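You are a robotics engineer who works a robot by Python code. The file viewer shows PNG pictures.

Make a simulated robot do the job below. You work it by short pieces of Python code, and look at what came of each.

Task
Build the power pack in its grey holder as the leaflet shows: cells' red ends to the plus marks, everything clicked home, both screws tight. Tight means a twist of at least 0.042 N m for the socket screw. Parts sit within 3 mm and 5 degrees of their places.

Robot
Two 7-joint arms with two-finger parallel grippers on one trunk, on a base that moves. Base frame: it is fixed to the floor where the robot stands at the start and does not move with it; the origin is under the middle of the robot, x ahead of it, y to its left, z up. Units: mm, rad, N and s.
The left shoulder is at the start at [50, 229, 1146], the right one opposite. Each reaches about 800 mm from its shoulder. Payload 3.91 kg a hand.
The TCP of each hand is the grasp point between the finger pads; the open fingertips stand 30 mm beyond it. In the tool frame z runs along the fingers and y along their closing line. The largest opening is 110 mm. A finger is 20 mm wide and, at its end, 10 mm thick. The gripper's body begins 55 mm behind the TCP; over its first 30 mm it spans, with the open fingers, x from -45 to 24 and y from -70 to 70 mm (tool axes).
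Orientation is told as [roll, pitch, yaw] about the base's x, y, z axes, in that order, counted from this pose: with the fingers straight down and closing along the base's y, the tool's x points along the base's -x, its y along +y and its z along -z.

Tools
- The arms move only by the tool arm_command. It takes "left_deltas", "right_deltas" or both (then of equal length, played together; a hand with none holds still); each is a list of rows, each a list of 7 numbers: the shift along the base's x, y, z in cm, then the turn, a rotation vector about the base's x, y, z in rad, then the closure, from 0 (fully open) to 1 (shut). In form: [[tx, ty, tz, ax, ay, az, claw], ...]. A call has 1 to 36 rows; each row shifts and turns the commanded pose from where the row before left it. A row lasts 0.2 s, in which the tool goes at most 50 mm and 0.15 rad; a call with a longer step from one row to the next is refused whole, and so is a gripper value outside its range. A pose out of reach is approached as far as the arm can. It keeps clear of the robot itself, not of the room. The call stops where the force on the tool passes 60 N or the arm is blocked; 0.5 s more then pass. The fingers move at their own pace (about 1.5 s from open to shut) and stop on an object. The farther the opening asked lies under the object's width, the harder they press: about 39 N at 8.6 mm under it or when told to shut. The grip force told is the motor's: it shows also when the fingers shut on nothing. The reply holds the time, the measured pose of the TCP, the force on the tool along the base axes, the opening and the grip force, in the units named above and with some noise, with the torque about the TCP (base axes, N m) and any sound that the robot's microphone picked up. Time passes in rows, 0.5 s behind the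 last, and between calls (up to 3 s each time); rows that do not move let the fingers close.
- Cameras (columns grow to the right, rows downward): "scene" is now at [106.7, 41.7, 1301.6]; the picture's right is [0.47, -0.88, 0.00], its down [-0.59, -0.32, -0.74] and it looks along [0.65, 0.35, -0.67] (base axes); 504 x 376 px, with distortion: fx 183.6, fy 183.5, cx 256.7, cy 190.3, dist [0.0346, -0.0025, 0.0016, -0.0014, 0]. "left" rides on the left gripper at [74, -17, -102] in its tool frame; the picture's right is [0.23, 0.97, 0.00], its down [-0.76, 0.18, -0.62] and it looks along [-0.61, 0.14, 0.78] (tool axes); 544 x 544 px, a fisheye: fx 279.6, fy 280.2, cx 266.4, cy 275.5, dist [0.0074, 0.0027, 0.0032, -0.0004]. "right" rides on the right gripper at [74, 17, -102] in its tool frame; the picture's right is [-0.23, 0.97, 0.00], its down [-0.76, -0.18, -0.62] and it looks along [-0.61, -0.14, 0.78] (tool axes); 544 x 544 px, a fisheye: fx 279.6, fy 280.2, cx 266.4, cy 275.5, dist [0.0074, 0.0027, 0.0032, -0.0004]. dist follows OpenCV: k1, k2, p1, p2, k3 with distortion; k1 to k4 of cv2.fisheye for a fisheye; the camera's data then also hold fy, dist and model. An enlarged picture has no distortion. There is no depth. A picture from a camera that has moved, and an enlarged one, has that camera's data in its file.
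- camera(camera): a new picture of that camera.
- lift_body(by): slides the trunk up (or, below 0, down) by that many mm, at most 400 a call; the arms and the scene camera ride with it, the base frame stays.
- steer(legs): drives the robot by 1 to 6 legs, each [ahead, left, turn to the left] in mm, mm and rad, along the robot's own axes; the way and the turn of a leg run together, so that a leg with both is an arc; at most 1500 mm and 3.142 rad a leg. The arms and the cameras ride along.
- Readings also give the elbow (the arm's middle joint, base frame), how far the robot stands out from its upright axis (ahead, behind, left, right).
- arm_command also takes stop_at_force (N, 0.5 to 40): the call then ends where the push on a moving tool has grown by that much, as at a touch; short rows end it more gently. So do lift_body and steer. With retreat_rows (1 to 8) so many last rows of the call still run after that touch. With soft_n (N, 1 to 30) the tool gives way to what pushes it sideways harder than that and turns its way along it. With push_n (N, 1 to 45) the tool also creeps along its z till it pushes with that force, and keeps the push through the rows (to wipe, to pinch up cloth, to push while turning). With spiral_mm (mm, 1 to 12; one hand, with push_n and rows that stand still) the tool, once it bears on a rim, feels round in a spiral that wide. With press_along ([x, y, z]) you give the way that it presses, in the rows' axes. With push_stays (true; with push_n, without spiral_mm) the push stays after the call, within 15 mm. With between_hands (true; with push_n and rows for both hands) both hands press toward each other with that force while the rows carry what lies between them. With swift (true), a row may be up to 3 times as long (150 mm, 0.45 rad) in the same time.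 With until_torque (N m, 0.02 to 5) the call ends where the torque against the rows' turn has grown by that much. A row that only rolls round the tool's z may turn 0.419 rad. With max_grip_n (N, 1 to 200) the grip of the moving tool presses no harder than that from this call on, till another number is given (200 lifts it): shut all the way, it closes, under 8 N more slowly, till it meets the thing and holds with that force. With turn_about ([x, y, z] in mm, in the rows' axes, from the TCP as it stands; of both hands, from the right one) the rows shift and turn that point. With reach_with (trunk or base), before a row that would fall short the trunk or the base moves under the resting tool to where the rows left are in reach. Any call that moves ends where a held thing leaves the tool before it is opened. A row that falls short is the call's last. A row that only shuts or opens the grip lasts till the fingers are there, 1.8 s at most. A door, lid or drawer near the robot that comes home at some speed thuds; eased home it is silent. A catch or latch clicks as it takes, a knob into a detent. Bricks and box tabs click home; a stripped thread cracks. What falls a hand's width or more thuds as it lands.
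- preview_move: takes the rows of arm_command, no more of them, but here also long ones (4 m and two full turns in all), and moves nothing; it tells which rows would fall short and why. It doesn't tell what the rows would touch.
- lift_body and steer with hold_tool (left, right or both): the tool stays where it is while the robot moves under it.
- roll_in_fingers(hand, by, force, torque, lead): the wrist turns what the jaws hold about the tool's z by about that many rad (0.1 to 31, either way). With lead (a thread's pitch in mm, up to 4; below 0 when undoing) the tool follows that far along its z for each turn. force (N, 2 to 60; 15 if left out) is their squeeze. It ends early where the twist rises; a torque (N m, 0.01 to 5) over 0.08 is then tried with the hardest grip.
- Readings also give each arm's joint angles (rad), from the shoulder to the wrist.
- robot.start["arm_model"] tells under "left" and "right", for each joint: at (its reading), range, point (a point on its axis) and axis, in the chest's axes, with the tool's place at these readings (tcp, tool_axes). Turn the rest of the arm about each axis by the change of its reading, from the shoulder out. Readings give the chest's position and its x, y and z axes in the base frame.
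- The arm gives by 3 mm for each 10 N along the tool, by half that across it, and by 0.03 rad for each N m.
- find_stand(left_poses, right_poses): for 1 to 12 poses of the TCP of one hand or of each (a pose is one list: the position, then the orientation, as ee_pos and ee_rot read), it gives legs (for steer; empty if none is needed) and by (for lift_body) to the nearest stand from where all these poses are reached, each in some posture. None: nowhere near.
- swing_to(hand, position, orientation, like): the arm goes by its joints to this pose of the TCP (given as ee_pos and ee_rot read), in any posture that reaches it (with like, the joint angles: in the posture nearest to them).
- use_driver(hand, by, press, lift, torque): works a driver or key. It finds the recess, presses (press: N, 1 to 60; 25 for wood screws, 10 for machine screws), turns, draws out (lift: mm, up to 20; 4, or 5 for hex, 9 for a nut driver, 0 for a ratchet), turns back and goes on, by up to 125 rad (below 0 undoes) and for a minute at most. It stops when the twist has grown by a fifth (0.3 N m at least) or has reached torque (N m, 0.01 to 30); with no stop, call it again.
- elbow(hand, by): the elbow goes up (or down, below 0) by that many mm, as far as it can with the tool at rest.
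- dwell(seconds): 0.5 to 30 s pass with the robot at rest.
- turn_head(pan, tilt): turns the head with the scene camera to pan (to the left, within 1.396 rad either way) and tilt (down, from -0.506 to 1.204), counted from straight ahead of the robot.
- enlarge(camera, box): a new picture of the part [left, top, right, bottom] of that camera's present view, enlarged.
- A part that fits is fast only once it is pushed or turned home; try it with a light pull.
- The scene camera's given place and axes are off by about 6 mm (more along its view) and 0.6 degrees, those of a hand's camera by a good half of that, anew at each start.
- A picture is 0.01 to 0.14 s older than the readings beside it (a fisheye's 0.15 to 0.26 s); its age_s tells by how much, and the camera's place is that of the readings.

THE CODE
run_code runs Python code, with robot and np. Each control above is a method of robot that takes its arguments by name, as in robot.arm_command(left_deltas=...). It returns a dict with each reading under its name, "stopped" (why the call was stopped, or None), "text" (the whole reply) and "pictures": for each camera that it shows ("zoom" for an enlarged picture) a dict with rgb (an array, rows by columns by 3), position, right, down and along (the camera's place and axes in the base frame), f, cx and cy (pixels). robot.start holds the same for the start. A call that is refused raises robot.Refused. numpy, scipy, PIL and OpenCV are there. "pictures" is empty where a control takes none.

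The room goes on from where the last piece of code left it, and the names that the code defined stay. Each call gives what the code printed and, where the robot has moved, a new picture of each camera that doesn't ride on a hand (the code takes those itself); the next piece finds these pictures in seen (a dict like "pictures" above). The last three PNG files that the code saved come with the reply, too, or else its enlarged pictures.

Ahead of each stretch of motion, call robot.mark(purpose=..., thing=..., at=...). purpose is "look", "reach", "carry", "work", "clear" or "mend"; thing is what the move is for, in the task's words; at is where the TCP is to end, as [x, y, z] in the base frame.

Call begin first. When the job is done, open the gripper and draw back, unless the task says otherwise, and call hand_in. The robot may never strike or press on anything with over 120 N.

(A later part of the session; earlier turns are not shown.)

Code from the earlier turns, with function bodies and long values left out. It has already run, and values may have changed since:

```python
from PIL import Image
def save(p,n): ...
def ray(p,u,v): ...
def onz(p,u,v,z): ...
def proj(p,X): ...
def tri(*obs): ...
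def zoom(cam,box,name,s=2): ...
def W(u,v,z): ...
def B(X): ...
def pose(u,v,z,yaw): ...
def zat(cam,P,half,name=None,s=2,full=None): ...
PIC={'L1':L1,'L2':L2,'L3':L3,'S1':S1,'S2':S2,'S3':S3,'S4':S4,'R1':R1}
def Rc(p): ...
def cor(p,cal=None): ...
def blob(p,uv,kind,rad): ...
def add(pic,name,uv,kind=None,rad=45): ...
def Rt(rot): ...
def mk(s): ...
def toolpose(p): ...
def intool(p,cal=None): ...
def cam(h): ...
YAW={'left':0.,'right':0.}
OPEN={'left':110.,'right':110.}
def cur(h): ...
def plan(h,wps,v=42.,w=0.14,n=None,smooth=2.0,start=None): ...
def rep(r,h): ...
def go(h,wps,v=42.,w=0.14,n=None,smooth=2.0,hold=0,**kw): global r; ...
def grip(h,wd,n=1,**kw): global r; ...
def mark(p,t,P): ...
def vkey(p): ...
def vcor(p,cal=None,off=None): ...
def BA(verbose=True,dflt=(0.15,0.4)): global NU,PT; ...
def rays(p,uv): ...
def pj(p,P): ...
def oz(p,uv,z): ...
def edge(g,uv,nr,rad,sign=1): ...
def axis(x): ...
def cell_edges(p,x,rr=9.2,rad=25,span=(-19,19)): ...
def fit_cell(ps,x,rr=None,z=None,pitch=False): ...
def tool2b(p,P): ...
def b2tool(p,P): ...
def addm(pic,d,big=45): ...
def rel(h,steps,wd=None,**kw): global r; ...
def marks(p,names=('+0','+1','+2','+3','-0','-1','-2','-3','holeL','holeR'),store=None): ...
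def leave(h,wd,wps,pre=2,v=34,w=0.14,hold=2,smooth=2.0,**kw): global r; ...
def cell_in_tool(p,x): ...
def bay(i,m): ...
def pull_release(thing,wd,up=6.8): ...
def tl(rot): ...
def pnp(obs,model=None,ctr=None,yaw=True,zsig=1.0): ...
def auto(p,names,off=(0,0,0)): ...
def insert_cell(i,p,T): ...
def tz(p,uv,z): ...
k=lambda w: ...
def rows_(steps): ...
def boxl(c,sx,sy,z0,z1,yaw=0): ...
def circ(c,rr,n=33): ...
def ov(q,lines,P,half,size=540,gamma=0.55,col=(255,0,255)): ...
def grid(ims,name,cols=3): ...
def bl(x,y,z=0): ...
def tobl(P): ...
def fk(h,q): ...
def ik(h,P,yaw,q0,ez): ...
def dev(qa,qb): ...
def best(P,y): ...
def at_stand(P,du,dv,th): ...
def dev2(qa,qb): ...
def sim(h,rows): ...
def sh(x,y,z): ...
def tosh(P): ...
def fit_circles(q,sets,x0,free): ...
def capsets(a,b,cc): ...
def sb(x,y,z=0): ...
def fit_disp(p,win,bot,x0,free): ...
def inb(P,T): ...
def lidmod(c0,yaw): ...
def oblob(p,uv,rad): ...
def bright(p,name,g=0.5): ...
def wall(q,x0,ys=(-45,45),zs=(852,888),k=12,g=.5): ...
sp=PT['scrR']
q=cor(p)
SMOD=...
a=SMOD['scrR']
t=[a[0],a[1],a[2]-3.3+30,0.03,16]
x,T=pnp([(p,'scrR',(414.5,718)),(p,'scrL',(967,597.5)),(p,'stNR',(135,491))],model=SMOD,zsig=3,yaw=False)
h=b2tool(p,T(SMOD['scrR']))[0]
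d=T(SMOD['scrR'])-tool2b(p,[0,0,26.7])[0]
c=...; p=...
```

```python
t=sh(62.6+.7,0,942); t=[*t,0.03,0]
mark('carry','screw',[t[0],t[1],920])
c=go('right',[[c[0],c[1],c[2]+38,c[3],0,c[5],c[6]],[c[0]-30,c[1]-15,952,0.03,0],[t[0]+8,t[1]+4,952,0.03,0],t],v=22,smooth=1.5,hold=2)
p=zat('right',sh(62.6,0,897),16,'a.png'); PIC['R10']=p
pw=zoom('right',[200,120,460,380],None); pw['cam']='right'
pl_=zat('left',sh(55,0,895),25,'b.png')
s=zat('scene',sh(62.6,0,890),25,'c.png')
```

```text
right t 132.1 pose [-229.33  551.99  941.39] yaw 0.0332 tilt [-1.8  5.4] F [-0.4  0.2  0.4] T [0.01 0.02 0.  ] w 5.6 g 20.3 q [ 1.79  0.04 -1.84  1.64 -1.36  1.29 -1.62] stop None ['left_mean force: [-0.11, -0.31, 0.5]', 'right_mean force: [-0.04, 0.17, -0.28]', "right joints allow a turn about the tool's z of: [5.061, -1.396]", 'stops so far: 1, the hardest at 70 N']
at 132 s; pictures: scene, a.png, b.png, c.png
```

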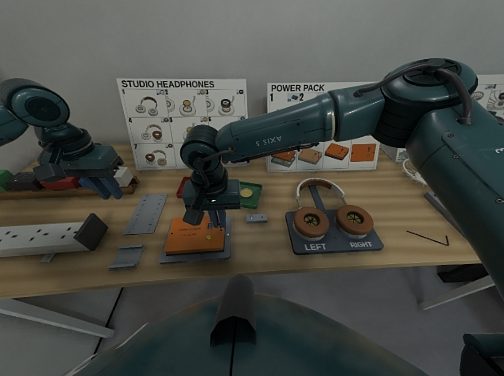

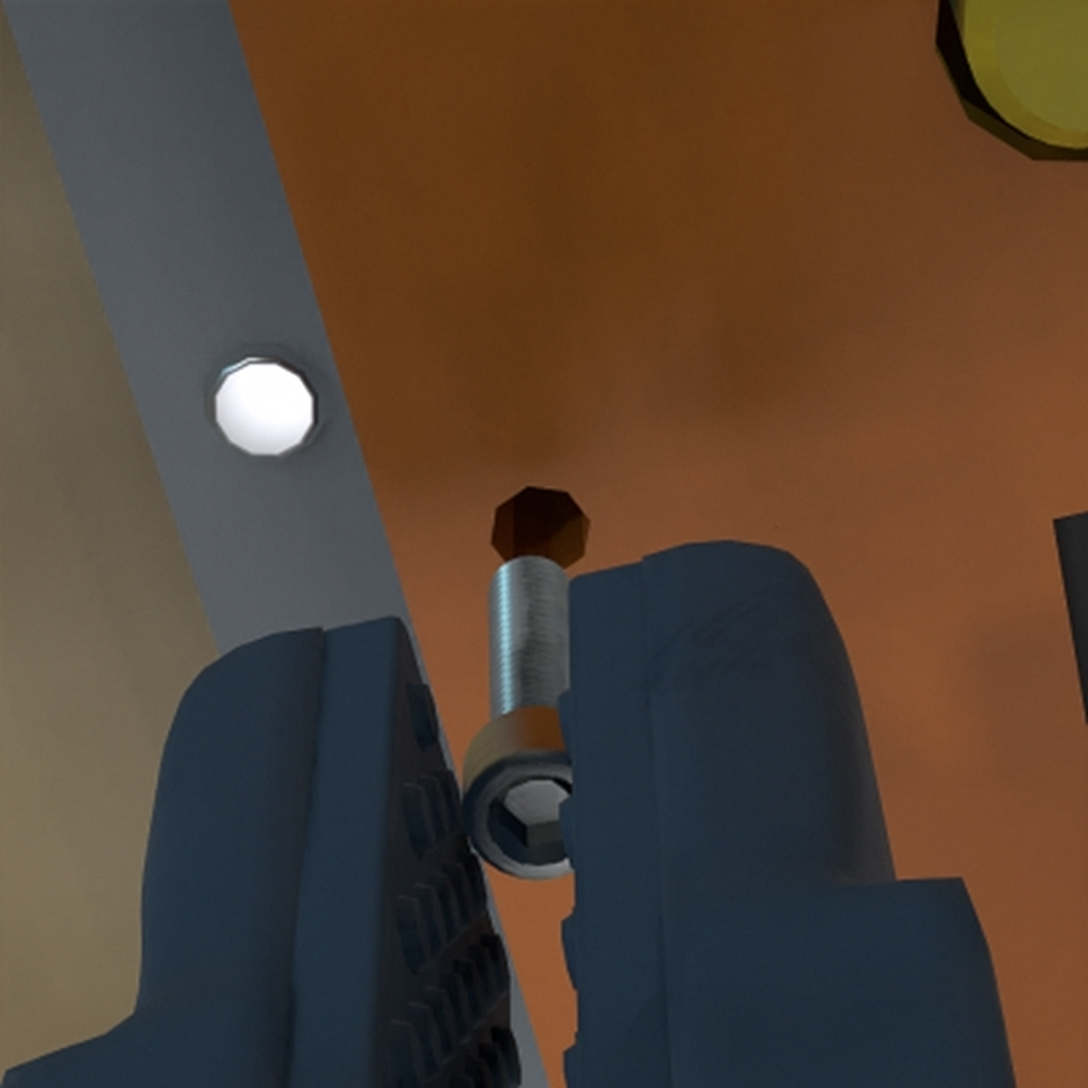

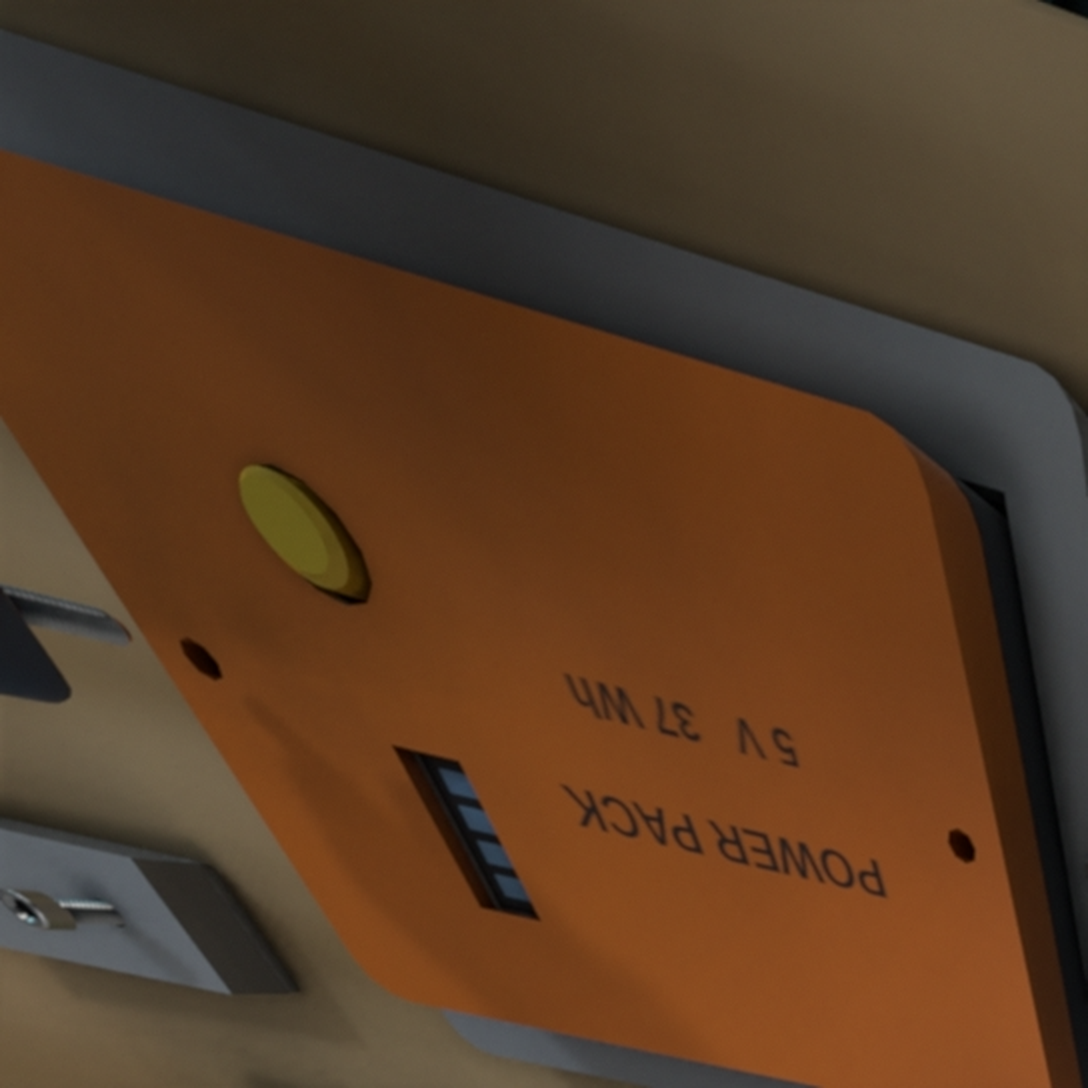

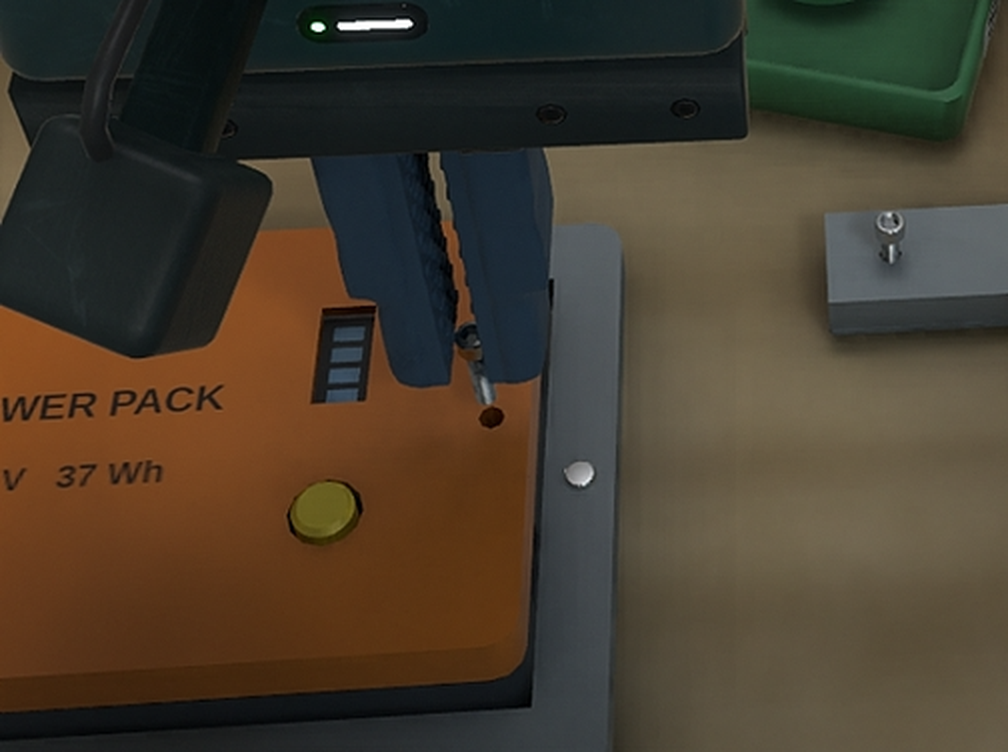

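```python
def reltri(pa,pb,ha,hb,ta,tb):
    qa,qb=cor(pa),cor(pb); X,e=tri((qa,*ha),(qb,*hb))
    oa,da=ray(qa,*ha); Xa=oa+da*((X-oa)@da); ob_,db=ray(qb,*hb); Xb=ob_+db*((X-ob_)@db)
    qb['position']=qb['position']+Xa-Xb
    Y,e2=tri((qa,*ta),(qb,*tb)); oa,da=ray(qa,*ta); Y=oa+da*((Y-oa)@da)
    print('hole',B(Xa),e,'tip',B(Y),e2,'d',B(Xa-Y)); return B(Xa),B(Y),qa,qb
H,Tp,qa,qb=reltri(p,pl_,(540,530),(201,659),(530,590),(114,627))
hd=tool2b(p,tz(p,[(533,818)],26.8)[0])[0]; print('head',hd,b2tool(p,[hd,Tp]))
ax=(hd-Tp)/np.linalg.norm(hd-Tp)
L=[circ(H,2.5),circ(Tp,1.95),circ(Tp+ax*8,1.95),circ(hd-ax*4,3.4),circ(hd-ax*.5,3.4)]
grid([ov(qa,L,Tp+[0,0,6],13,size=700),ov(qb,L,Tp,11,size=700)],'a.png',2)
```

```text
hole [-229.463  553.716  881.824] [1.17, 1.17] tip [-229.16   552.49   890.692] [0.15, 0.15] d [-0.303  1.226 -8.868]
head [-229.459  551.198  914.589] [[ 0.74   0.014 26.8  ]
 [-0.581 -0.458 50.692]]
at 132 s; pictures: a.png
```

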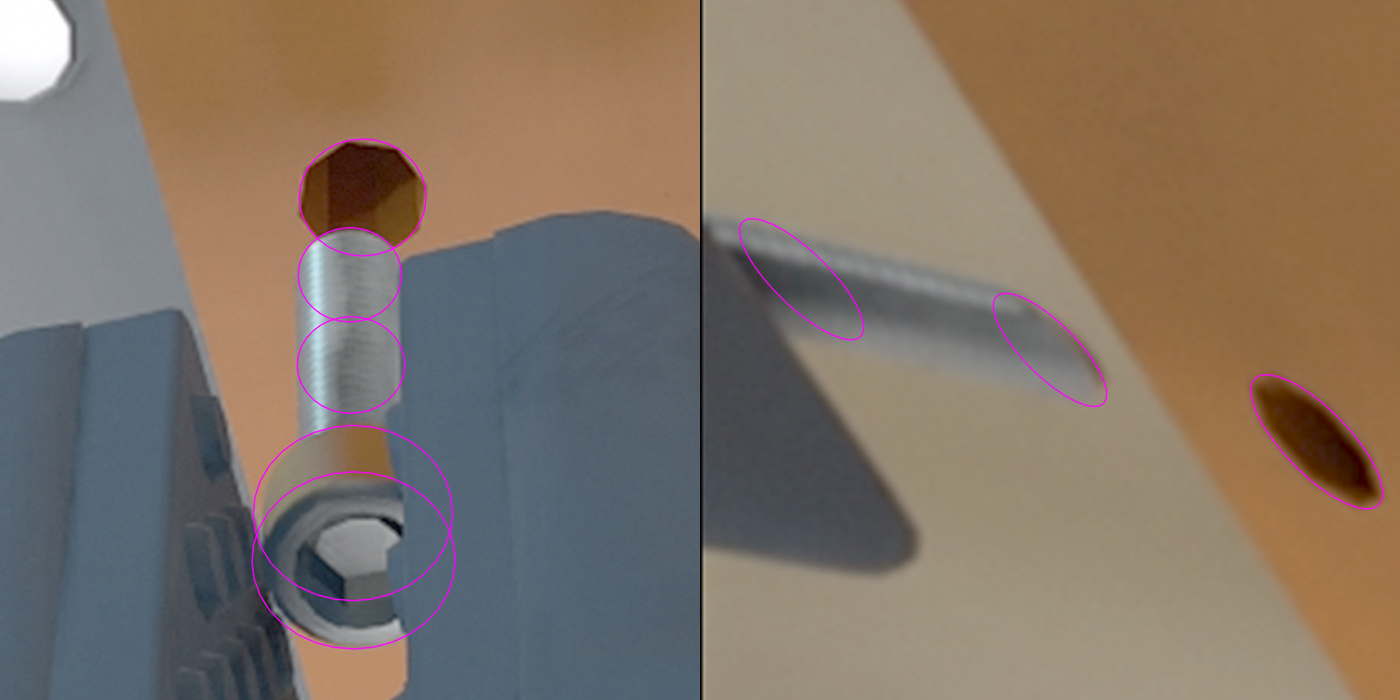

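```python
d=H-Tp
mark('carry','screw',c[:3]+d-[0,0,13])
c=rel('right',[(d[0],d[1],-3.5),(0,0,-2.5),(0,0,-1),(0,0,0),(0,0,0)])
p=zat('right',sh(62.6,0,892),16,'a.png')
pl_=zat('left',sh(55,0,895),25,None)
Image.fromarray(pl_['rgb'][560:740,90:270]).resize((900,900),Image.BICUBIC).save('b.png')
```

```text
right t 133.2 pose [-230.46  552.6   935.71] yaw 0.0336 tilt [0.  6.3] F [ 0.4  0.4 -0.2] T [-0.01 -0.05 -0.01] w 5.6 g 20.2 q [ 1.78  0.04 -1.85  1.63 -1.38  1.28 -1.62] stop None ['left_mean force: [-0.25, -0.11, 0.15]', 'right_mean force: [-0.41, -0.28, -0.3]', "right joints allow a turn about the tool's z of: [5.061, -1.396]", 'stops so far: 1, the hardest at 70 N']
at 133 s; pictures: scene, a.png, b.png
```

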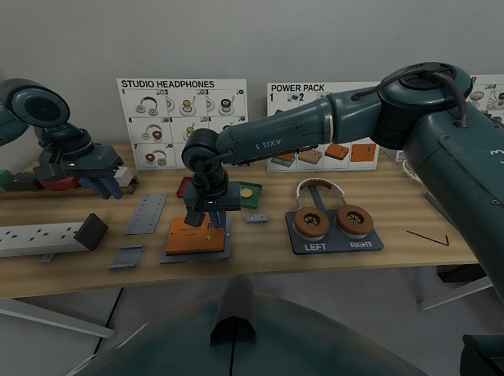

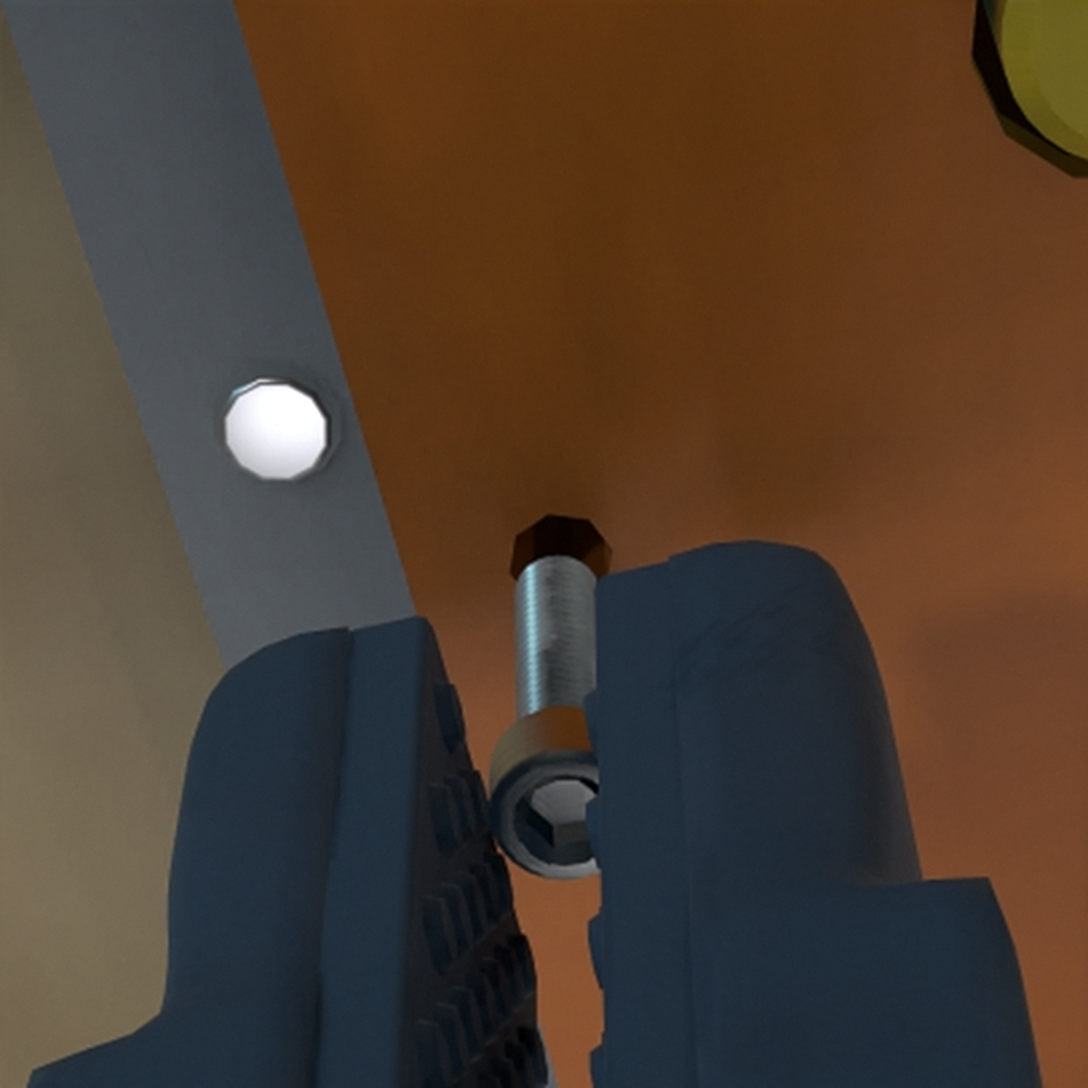

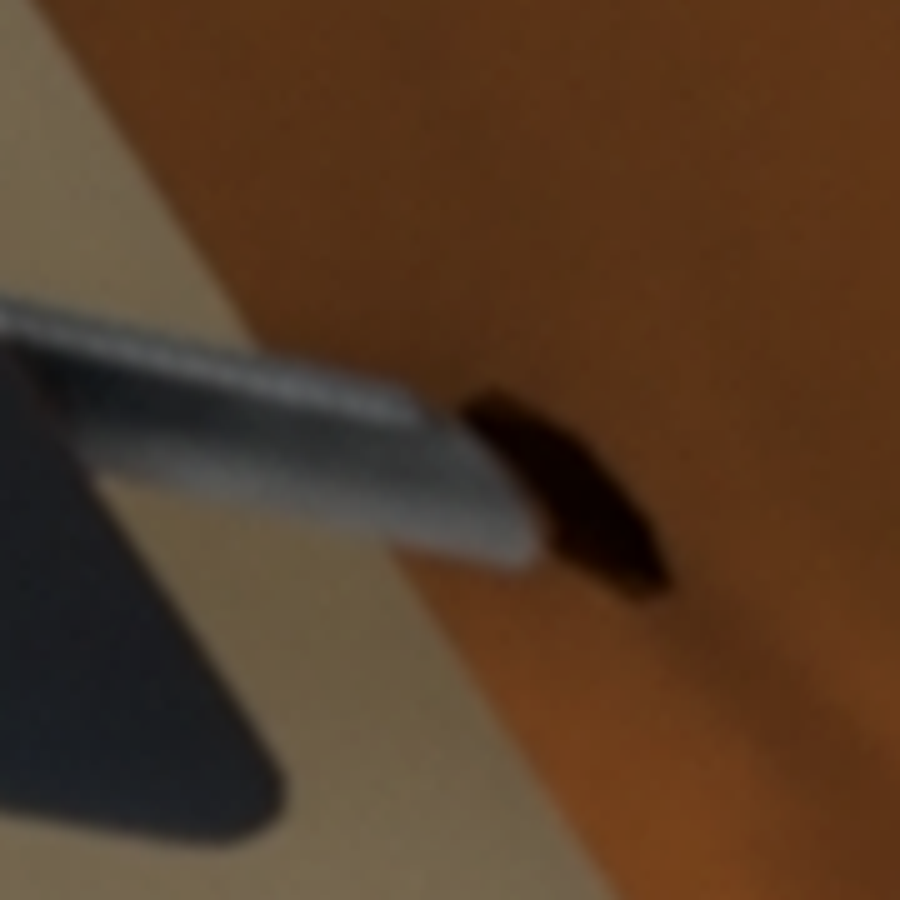

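```python
H,Tp,qa,qb=reltri(p,pl_,(561,560),(202.2,658.6),(557,590),(182,655.2))
d=H-Tp
print('vertical in left view',np.diff(pj(qb,[Tp,Tp+[0,0,8]]),axis=0))
c0=c.copy()
if np.abs(d[:2]).max()<1:
    c=rel('right',[(d[0],d[1],-.3)]+[(0,0,-1.3)]*13+[(0,0,0)]*2,stop_at_force=2.5)
    r=robot.dwell(seconds=0.5); c=rep(r,'right')
    p=zat('right',sh(62.6,0,886),16,'a.png')
    pl_=zat('left',sh(55,0,895),25,'b.png')
    s=zat('scene',sh(62.6,0,890),25,'c.png')
```

```text
hole [-230.596  553.127  882.071] [0.9, 0.9] tip [-230.312  553.478  884.475] [0.1, 0.1] d [-0.285 -0.35  -2.405]
vertical in left view [[-72.173 -16.79 ]]
right t 136.7 pose [-230.58  551.03  918.27] yaw 0.0323 tilt [-0.9  4.5] F [-0.5  0.   1.1] T [ 0.02  0.01 -0.01] w 5.6 g 20.1 q [ 1.75  0.03 -1.88  1.63 -1.4   1.26 -1.62] stop stopped in row 15 (right hand): the force on the tool changed by as much as was asked; the commanded pose now lies on the row's line, as far along as the tool got ["right joints allow a turn about the tool's z of: [5.061, -1.396]", 'stops so far: 1, the hardest at 70 N', "stopped in row 15 (right hand): the force on the tool changed by as much as was asked; the commanded pose now lies on the row's line, as far along as the tool got"]
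right t 137.2 pose [-230.57  551.01  918.25] yaw 0.0323 tilt [-1.1  4.4] F [-0.6  0.2  0.1] T [-0.   -0.01 -0.02] w 5.6 g 20.6 q [ 1.75  0.03 -1.88  1.63 -1.4   1.26 -1.62] stop None ['left_mean force: [0.01, -0.12, 0.39]', 'right_mean force: [-0.15, -0.08, 0.39]', 'stops so far: 1, the hardest at 70 N']
at 137 s; pictures: scene, a.png, b.png, c.png
```

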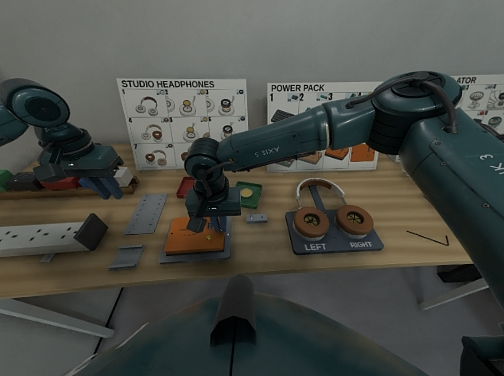

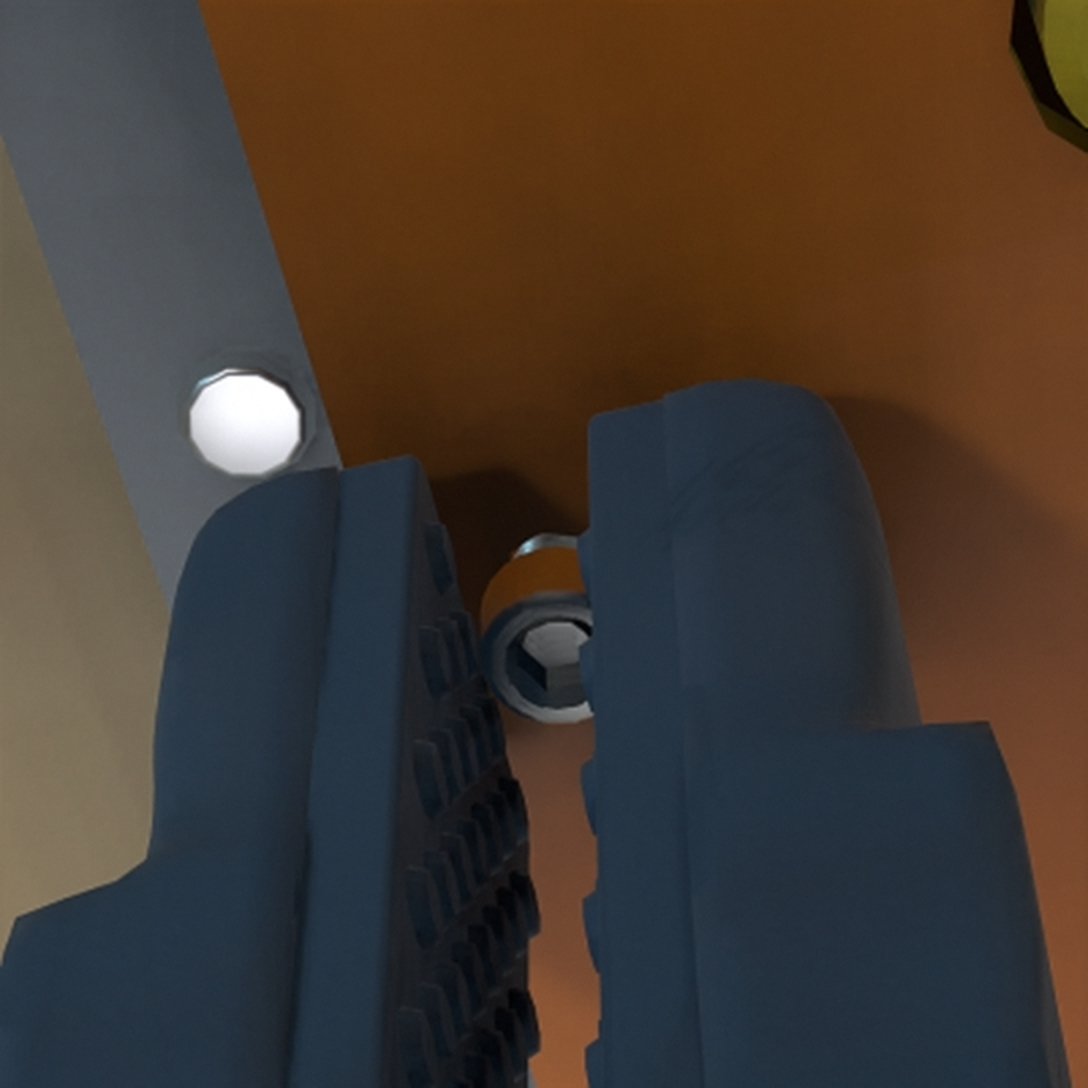

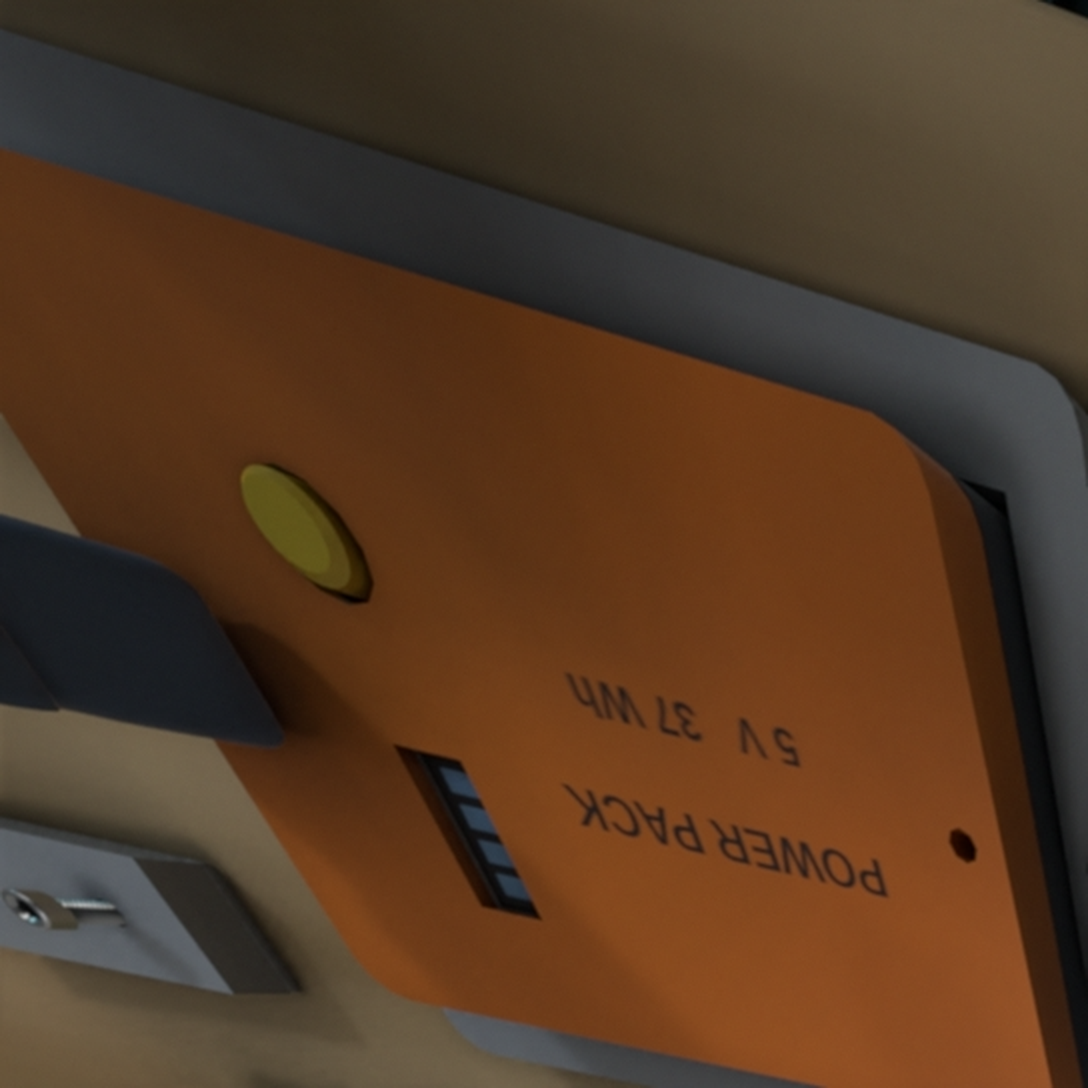

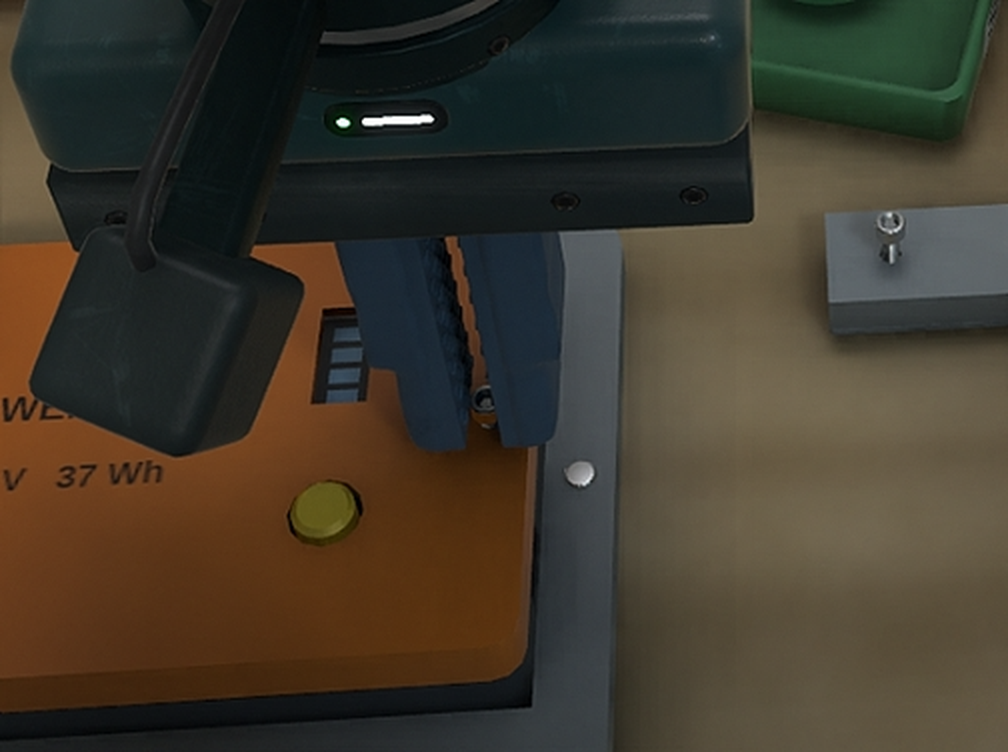

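```python
mark('work','screw',c[:3]-[0,0,5])
r=robot.roll_in_fingers(hand='right',by=12.6,force=15,torque=0.07,lead=0.7); OPEN['right']=r['right_grip_width']; c=rep(r,'right'); YAW['right']=c[3]
print({k:v for k,v in r.items() if k not in('text','pictures') and not k.startswith(('left_','right_'))})
p=zat('right',sh(62.6,0,886),16,'a.png')
pl_=zat('left',sh(55,0,895),25,'b.png')
s=zat('scene',sh(62.6,0,890),25,'c.png')
```

```text
right t 162.8 pose [-230.37  551.1   917.3 ] yaw 3.1347 tilt [-1.9  8.5] F [-0.2 -0.9  0.5] T [-0.01  0.   -0.03] w 13.1 g 0.0 q [ 1.75  0.03 -1.88  1.63 -1.4   1.25  1.56] stop None ['left_mean force: [0.21, -0.27, 0.14]', 'right_mean force: [0.34, 0.08, -0.21]', 'stops so far: 1, the hardest at 70 N', 'fingers rolled: 12.601', 'strokes: 5']
{'stopped': None, 'time_s': 162.8, 'trunk travel left (down, up)': [-366.0, 137.0], 'robot x, y, heading': [96.3, 213.8, 0.401], 'stands out': [491.0, 295.0, 567.0, 295.0], 'chest position': [94.8, 212.3, 1145.4], 'chest axes': [[0.9191, 0.3941, 0.0], [-0.3941, 0.9191, 0.0], [0.0, 0.0, 1.0]], 'head pan, tilt': [-0.052, 0.798], 'stops so far': '1, the hardest at 70 N', 'fingers rolled': 12.601, 'strokes': 5}
at 163 s; pictures: scene, a.png, b.png, c.png
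```

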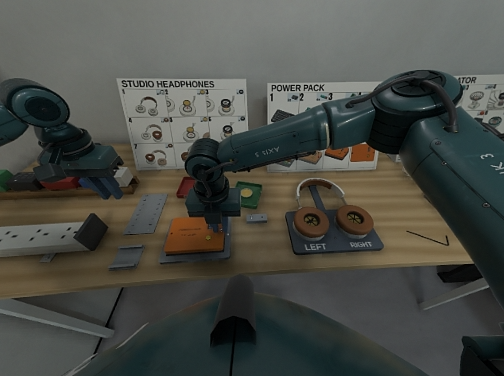

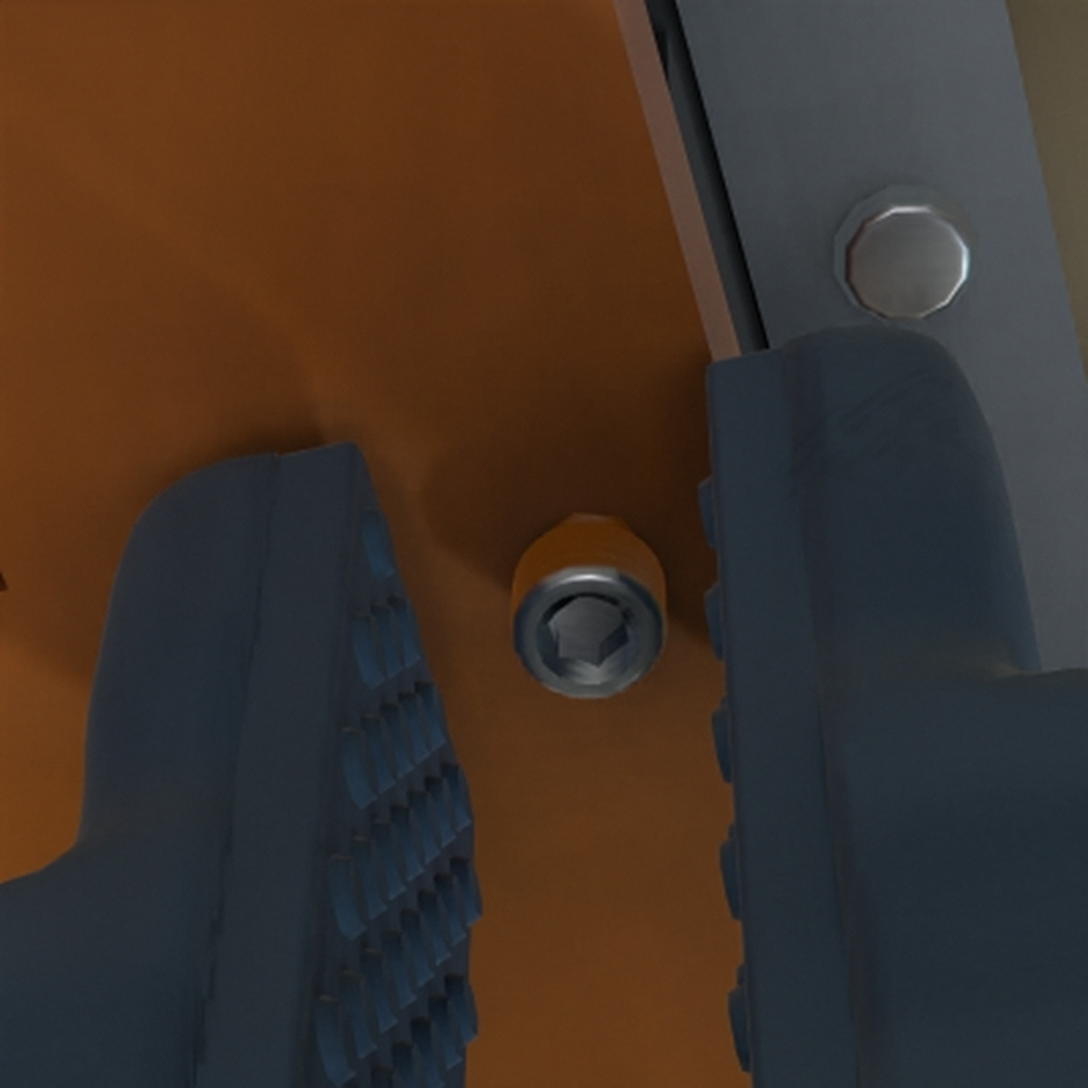

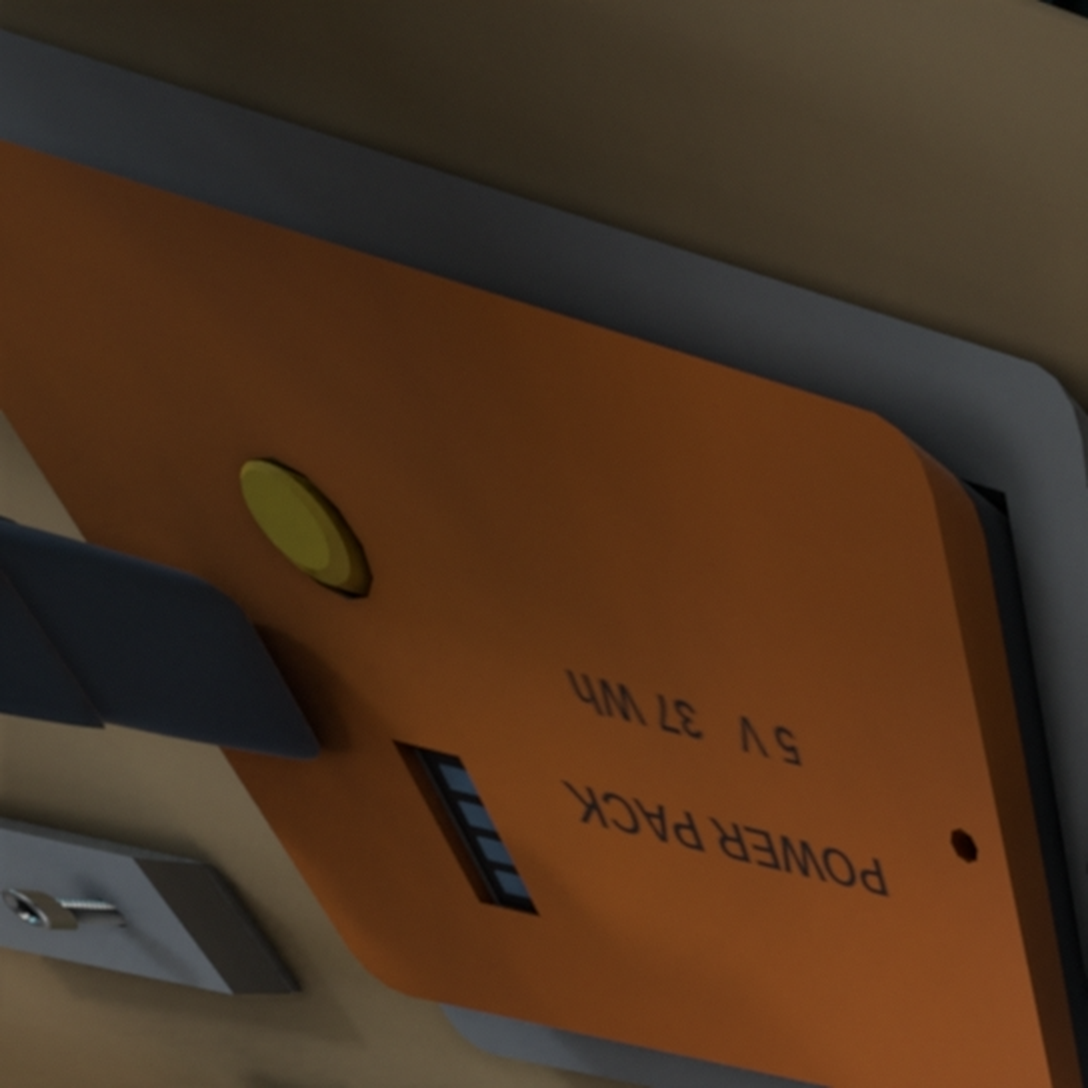

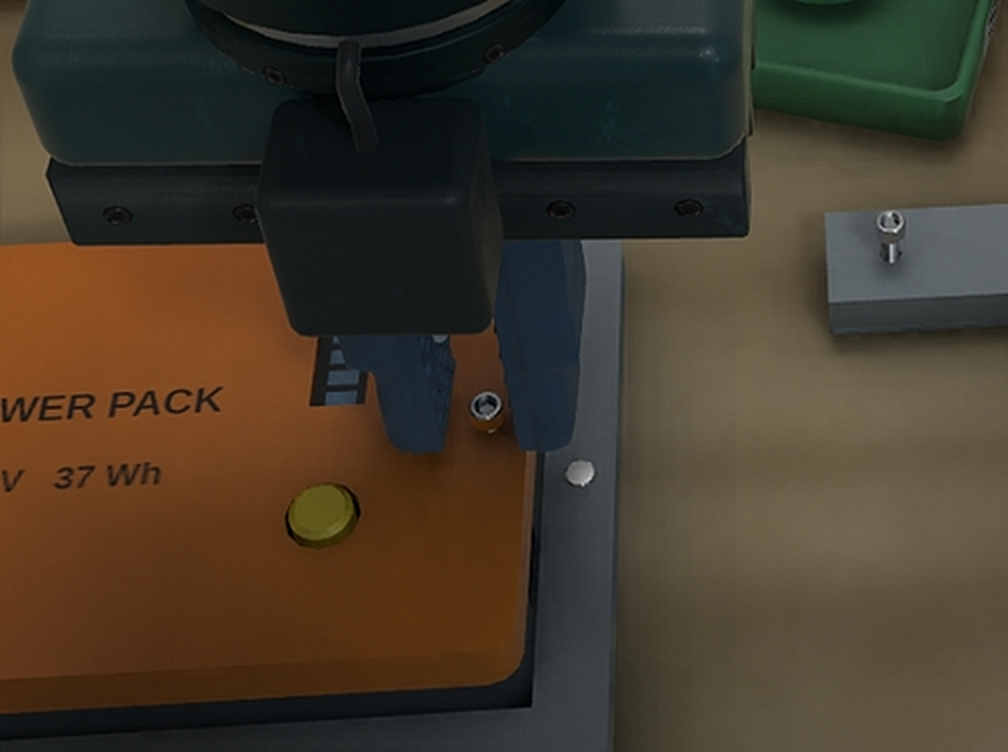

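```python
YAW['right']=-3.15
print(cur('right'),cur('left'))
p=zat('right',[-230.5,551,888],18,'a.png')
p2=zat('scene',[-230.5,551,888],40,'b.png')
p3=zat('left',[-230.5,551,888],40,'c.png')
```

```text
[-230.375  551.102  917.299   -3.149   13.1     -0.002    0.009] [-489.452  610.604  983.611    0.001   18.       0.003   -0.008]
at 163 s; pictures: a.png, b.png, c.png
```

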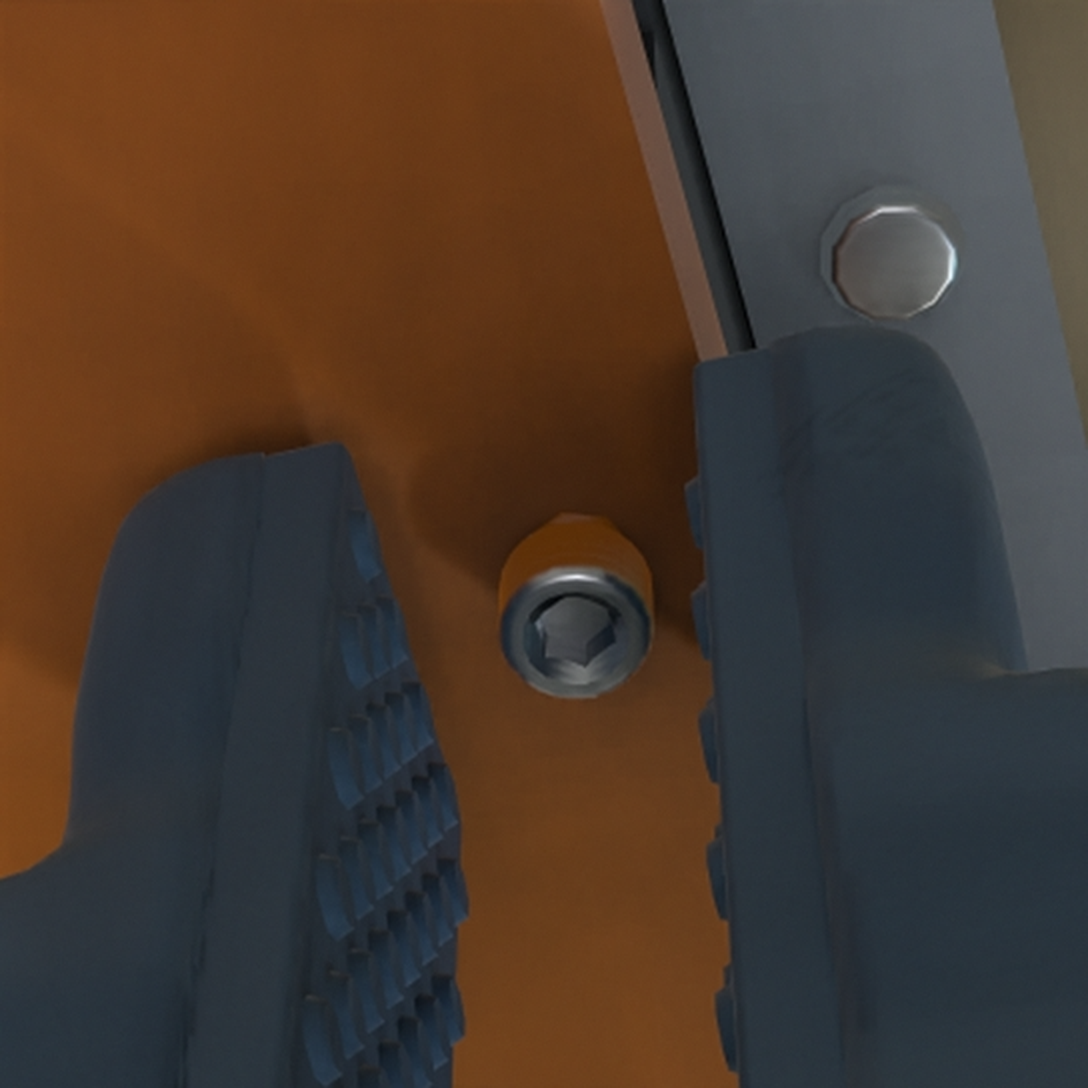

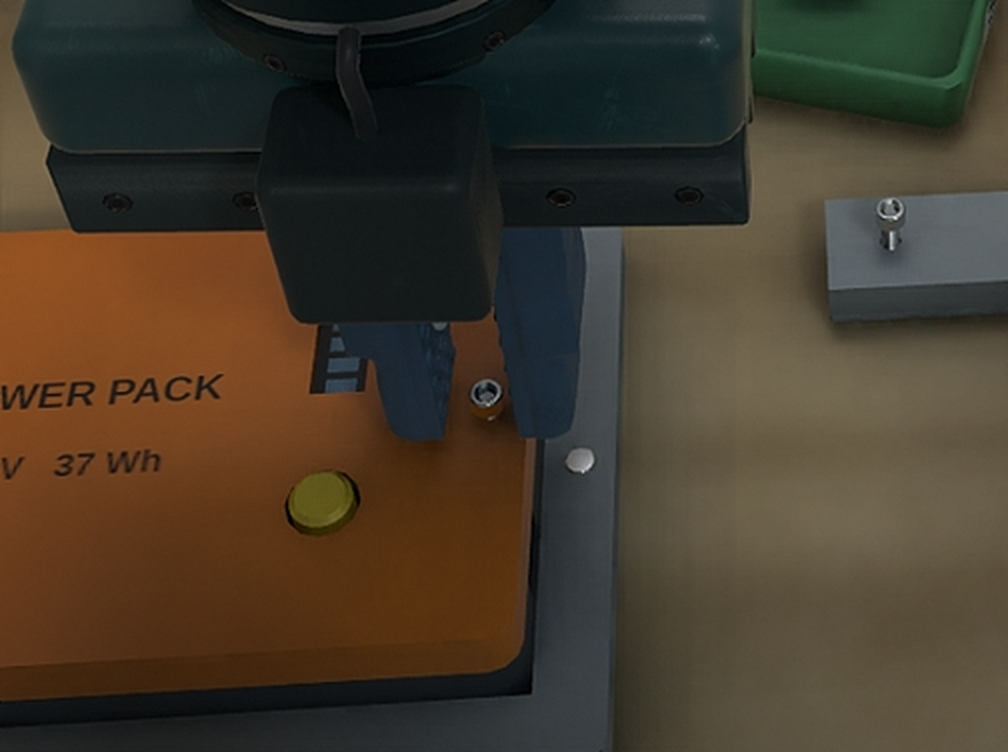

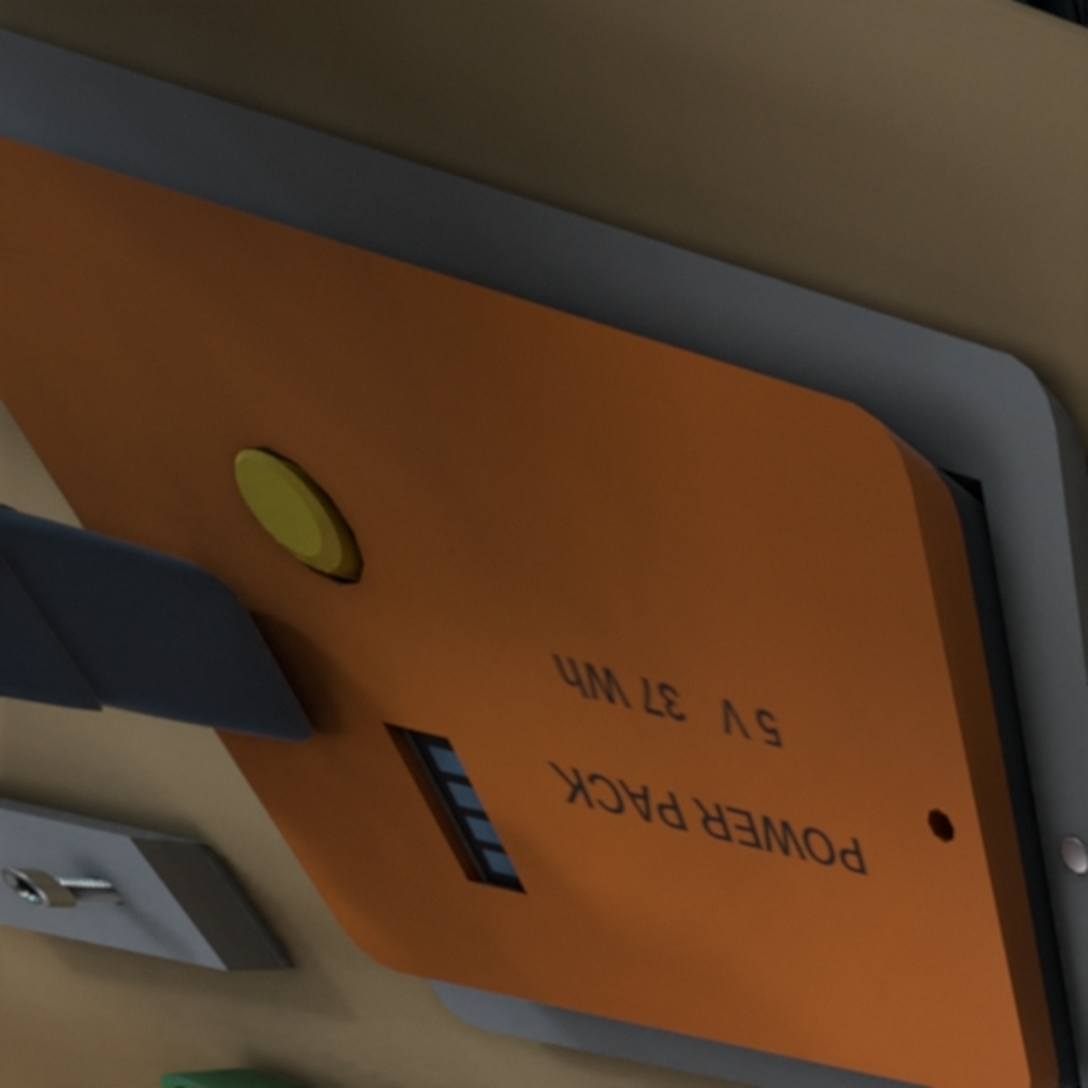

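```python
for z in (25.7,26.7,27.7,28.7):
    c=tz(p,[[576,632]],z)[0]; e=tz(p,[[501,632],[652,632]],z)
    print(z,c.round(2),np.linalg.norm(e[0]-e[1]).round(2), tool2b(p,c).round(2))
print(tz(p,[[345,445],[695,366]],30).round(2))
q=cor(p2); 
for z in (886,888,889,890,891): print(z,oz(q,[[486,393]],z).round(2))
p2=zat('scene',[-230.5,551,888],10,'b.png',s=3)
print(holeR)
```

```text
25.7 [ 1.08  0.51 25.7 ] 6.31 [[-230.07  552.13  891.59]]
26.7 [ 0.51  0.38 26.7 ] 6.36 [[-230.22  551.55  890.6 ]]
27.7 [-0.07  0.25 27.7 ] 6.41 [[-230.37  550.98  889.6 ]]
28.7 [-0.65  0.11 28.7 ] 6.46 [[-230.51  550.4   888.6 ]]
[[ 9.55 -7.36 30.  ]
 [ 9.69  7.56 30.  ]]
886 [[-231.32  550.73  886.  ]]
888 [[-230.94  549.43  888.  ]]
889 [[-230.75  548.79  889.  ]]
890 [[-230.56  548.14  890.  ]]
891 [[-230.37  547.5   891.  ]]
Traceback (most recent call last):
  File "code99", line 8, in <module>
    print(holeR)
          ^^^^^
NameError: name 'holeR' is not defined
at 163 s; pictures: b.png
```

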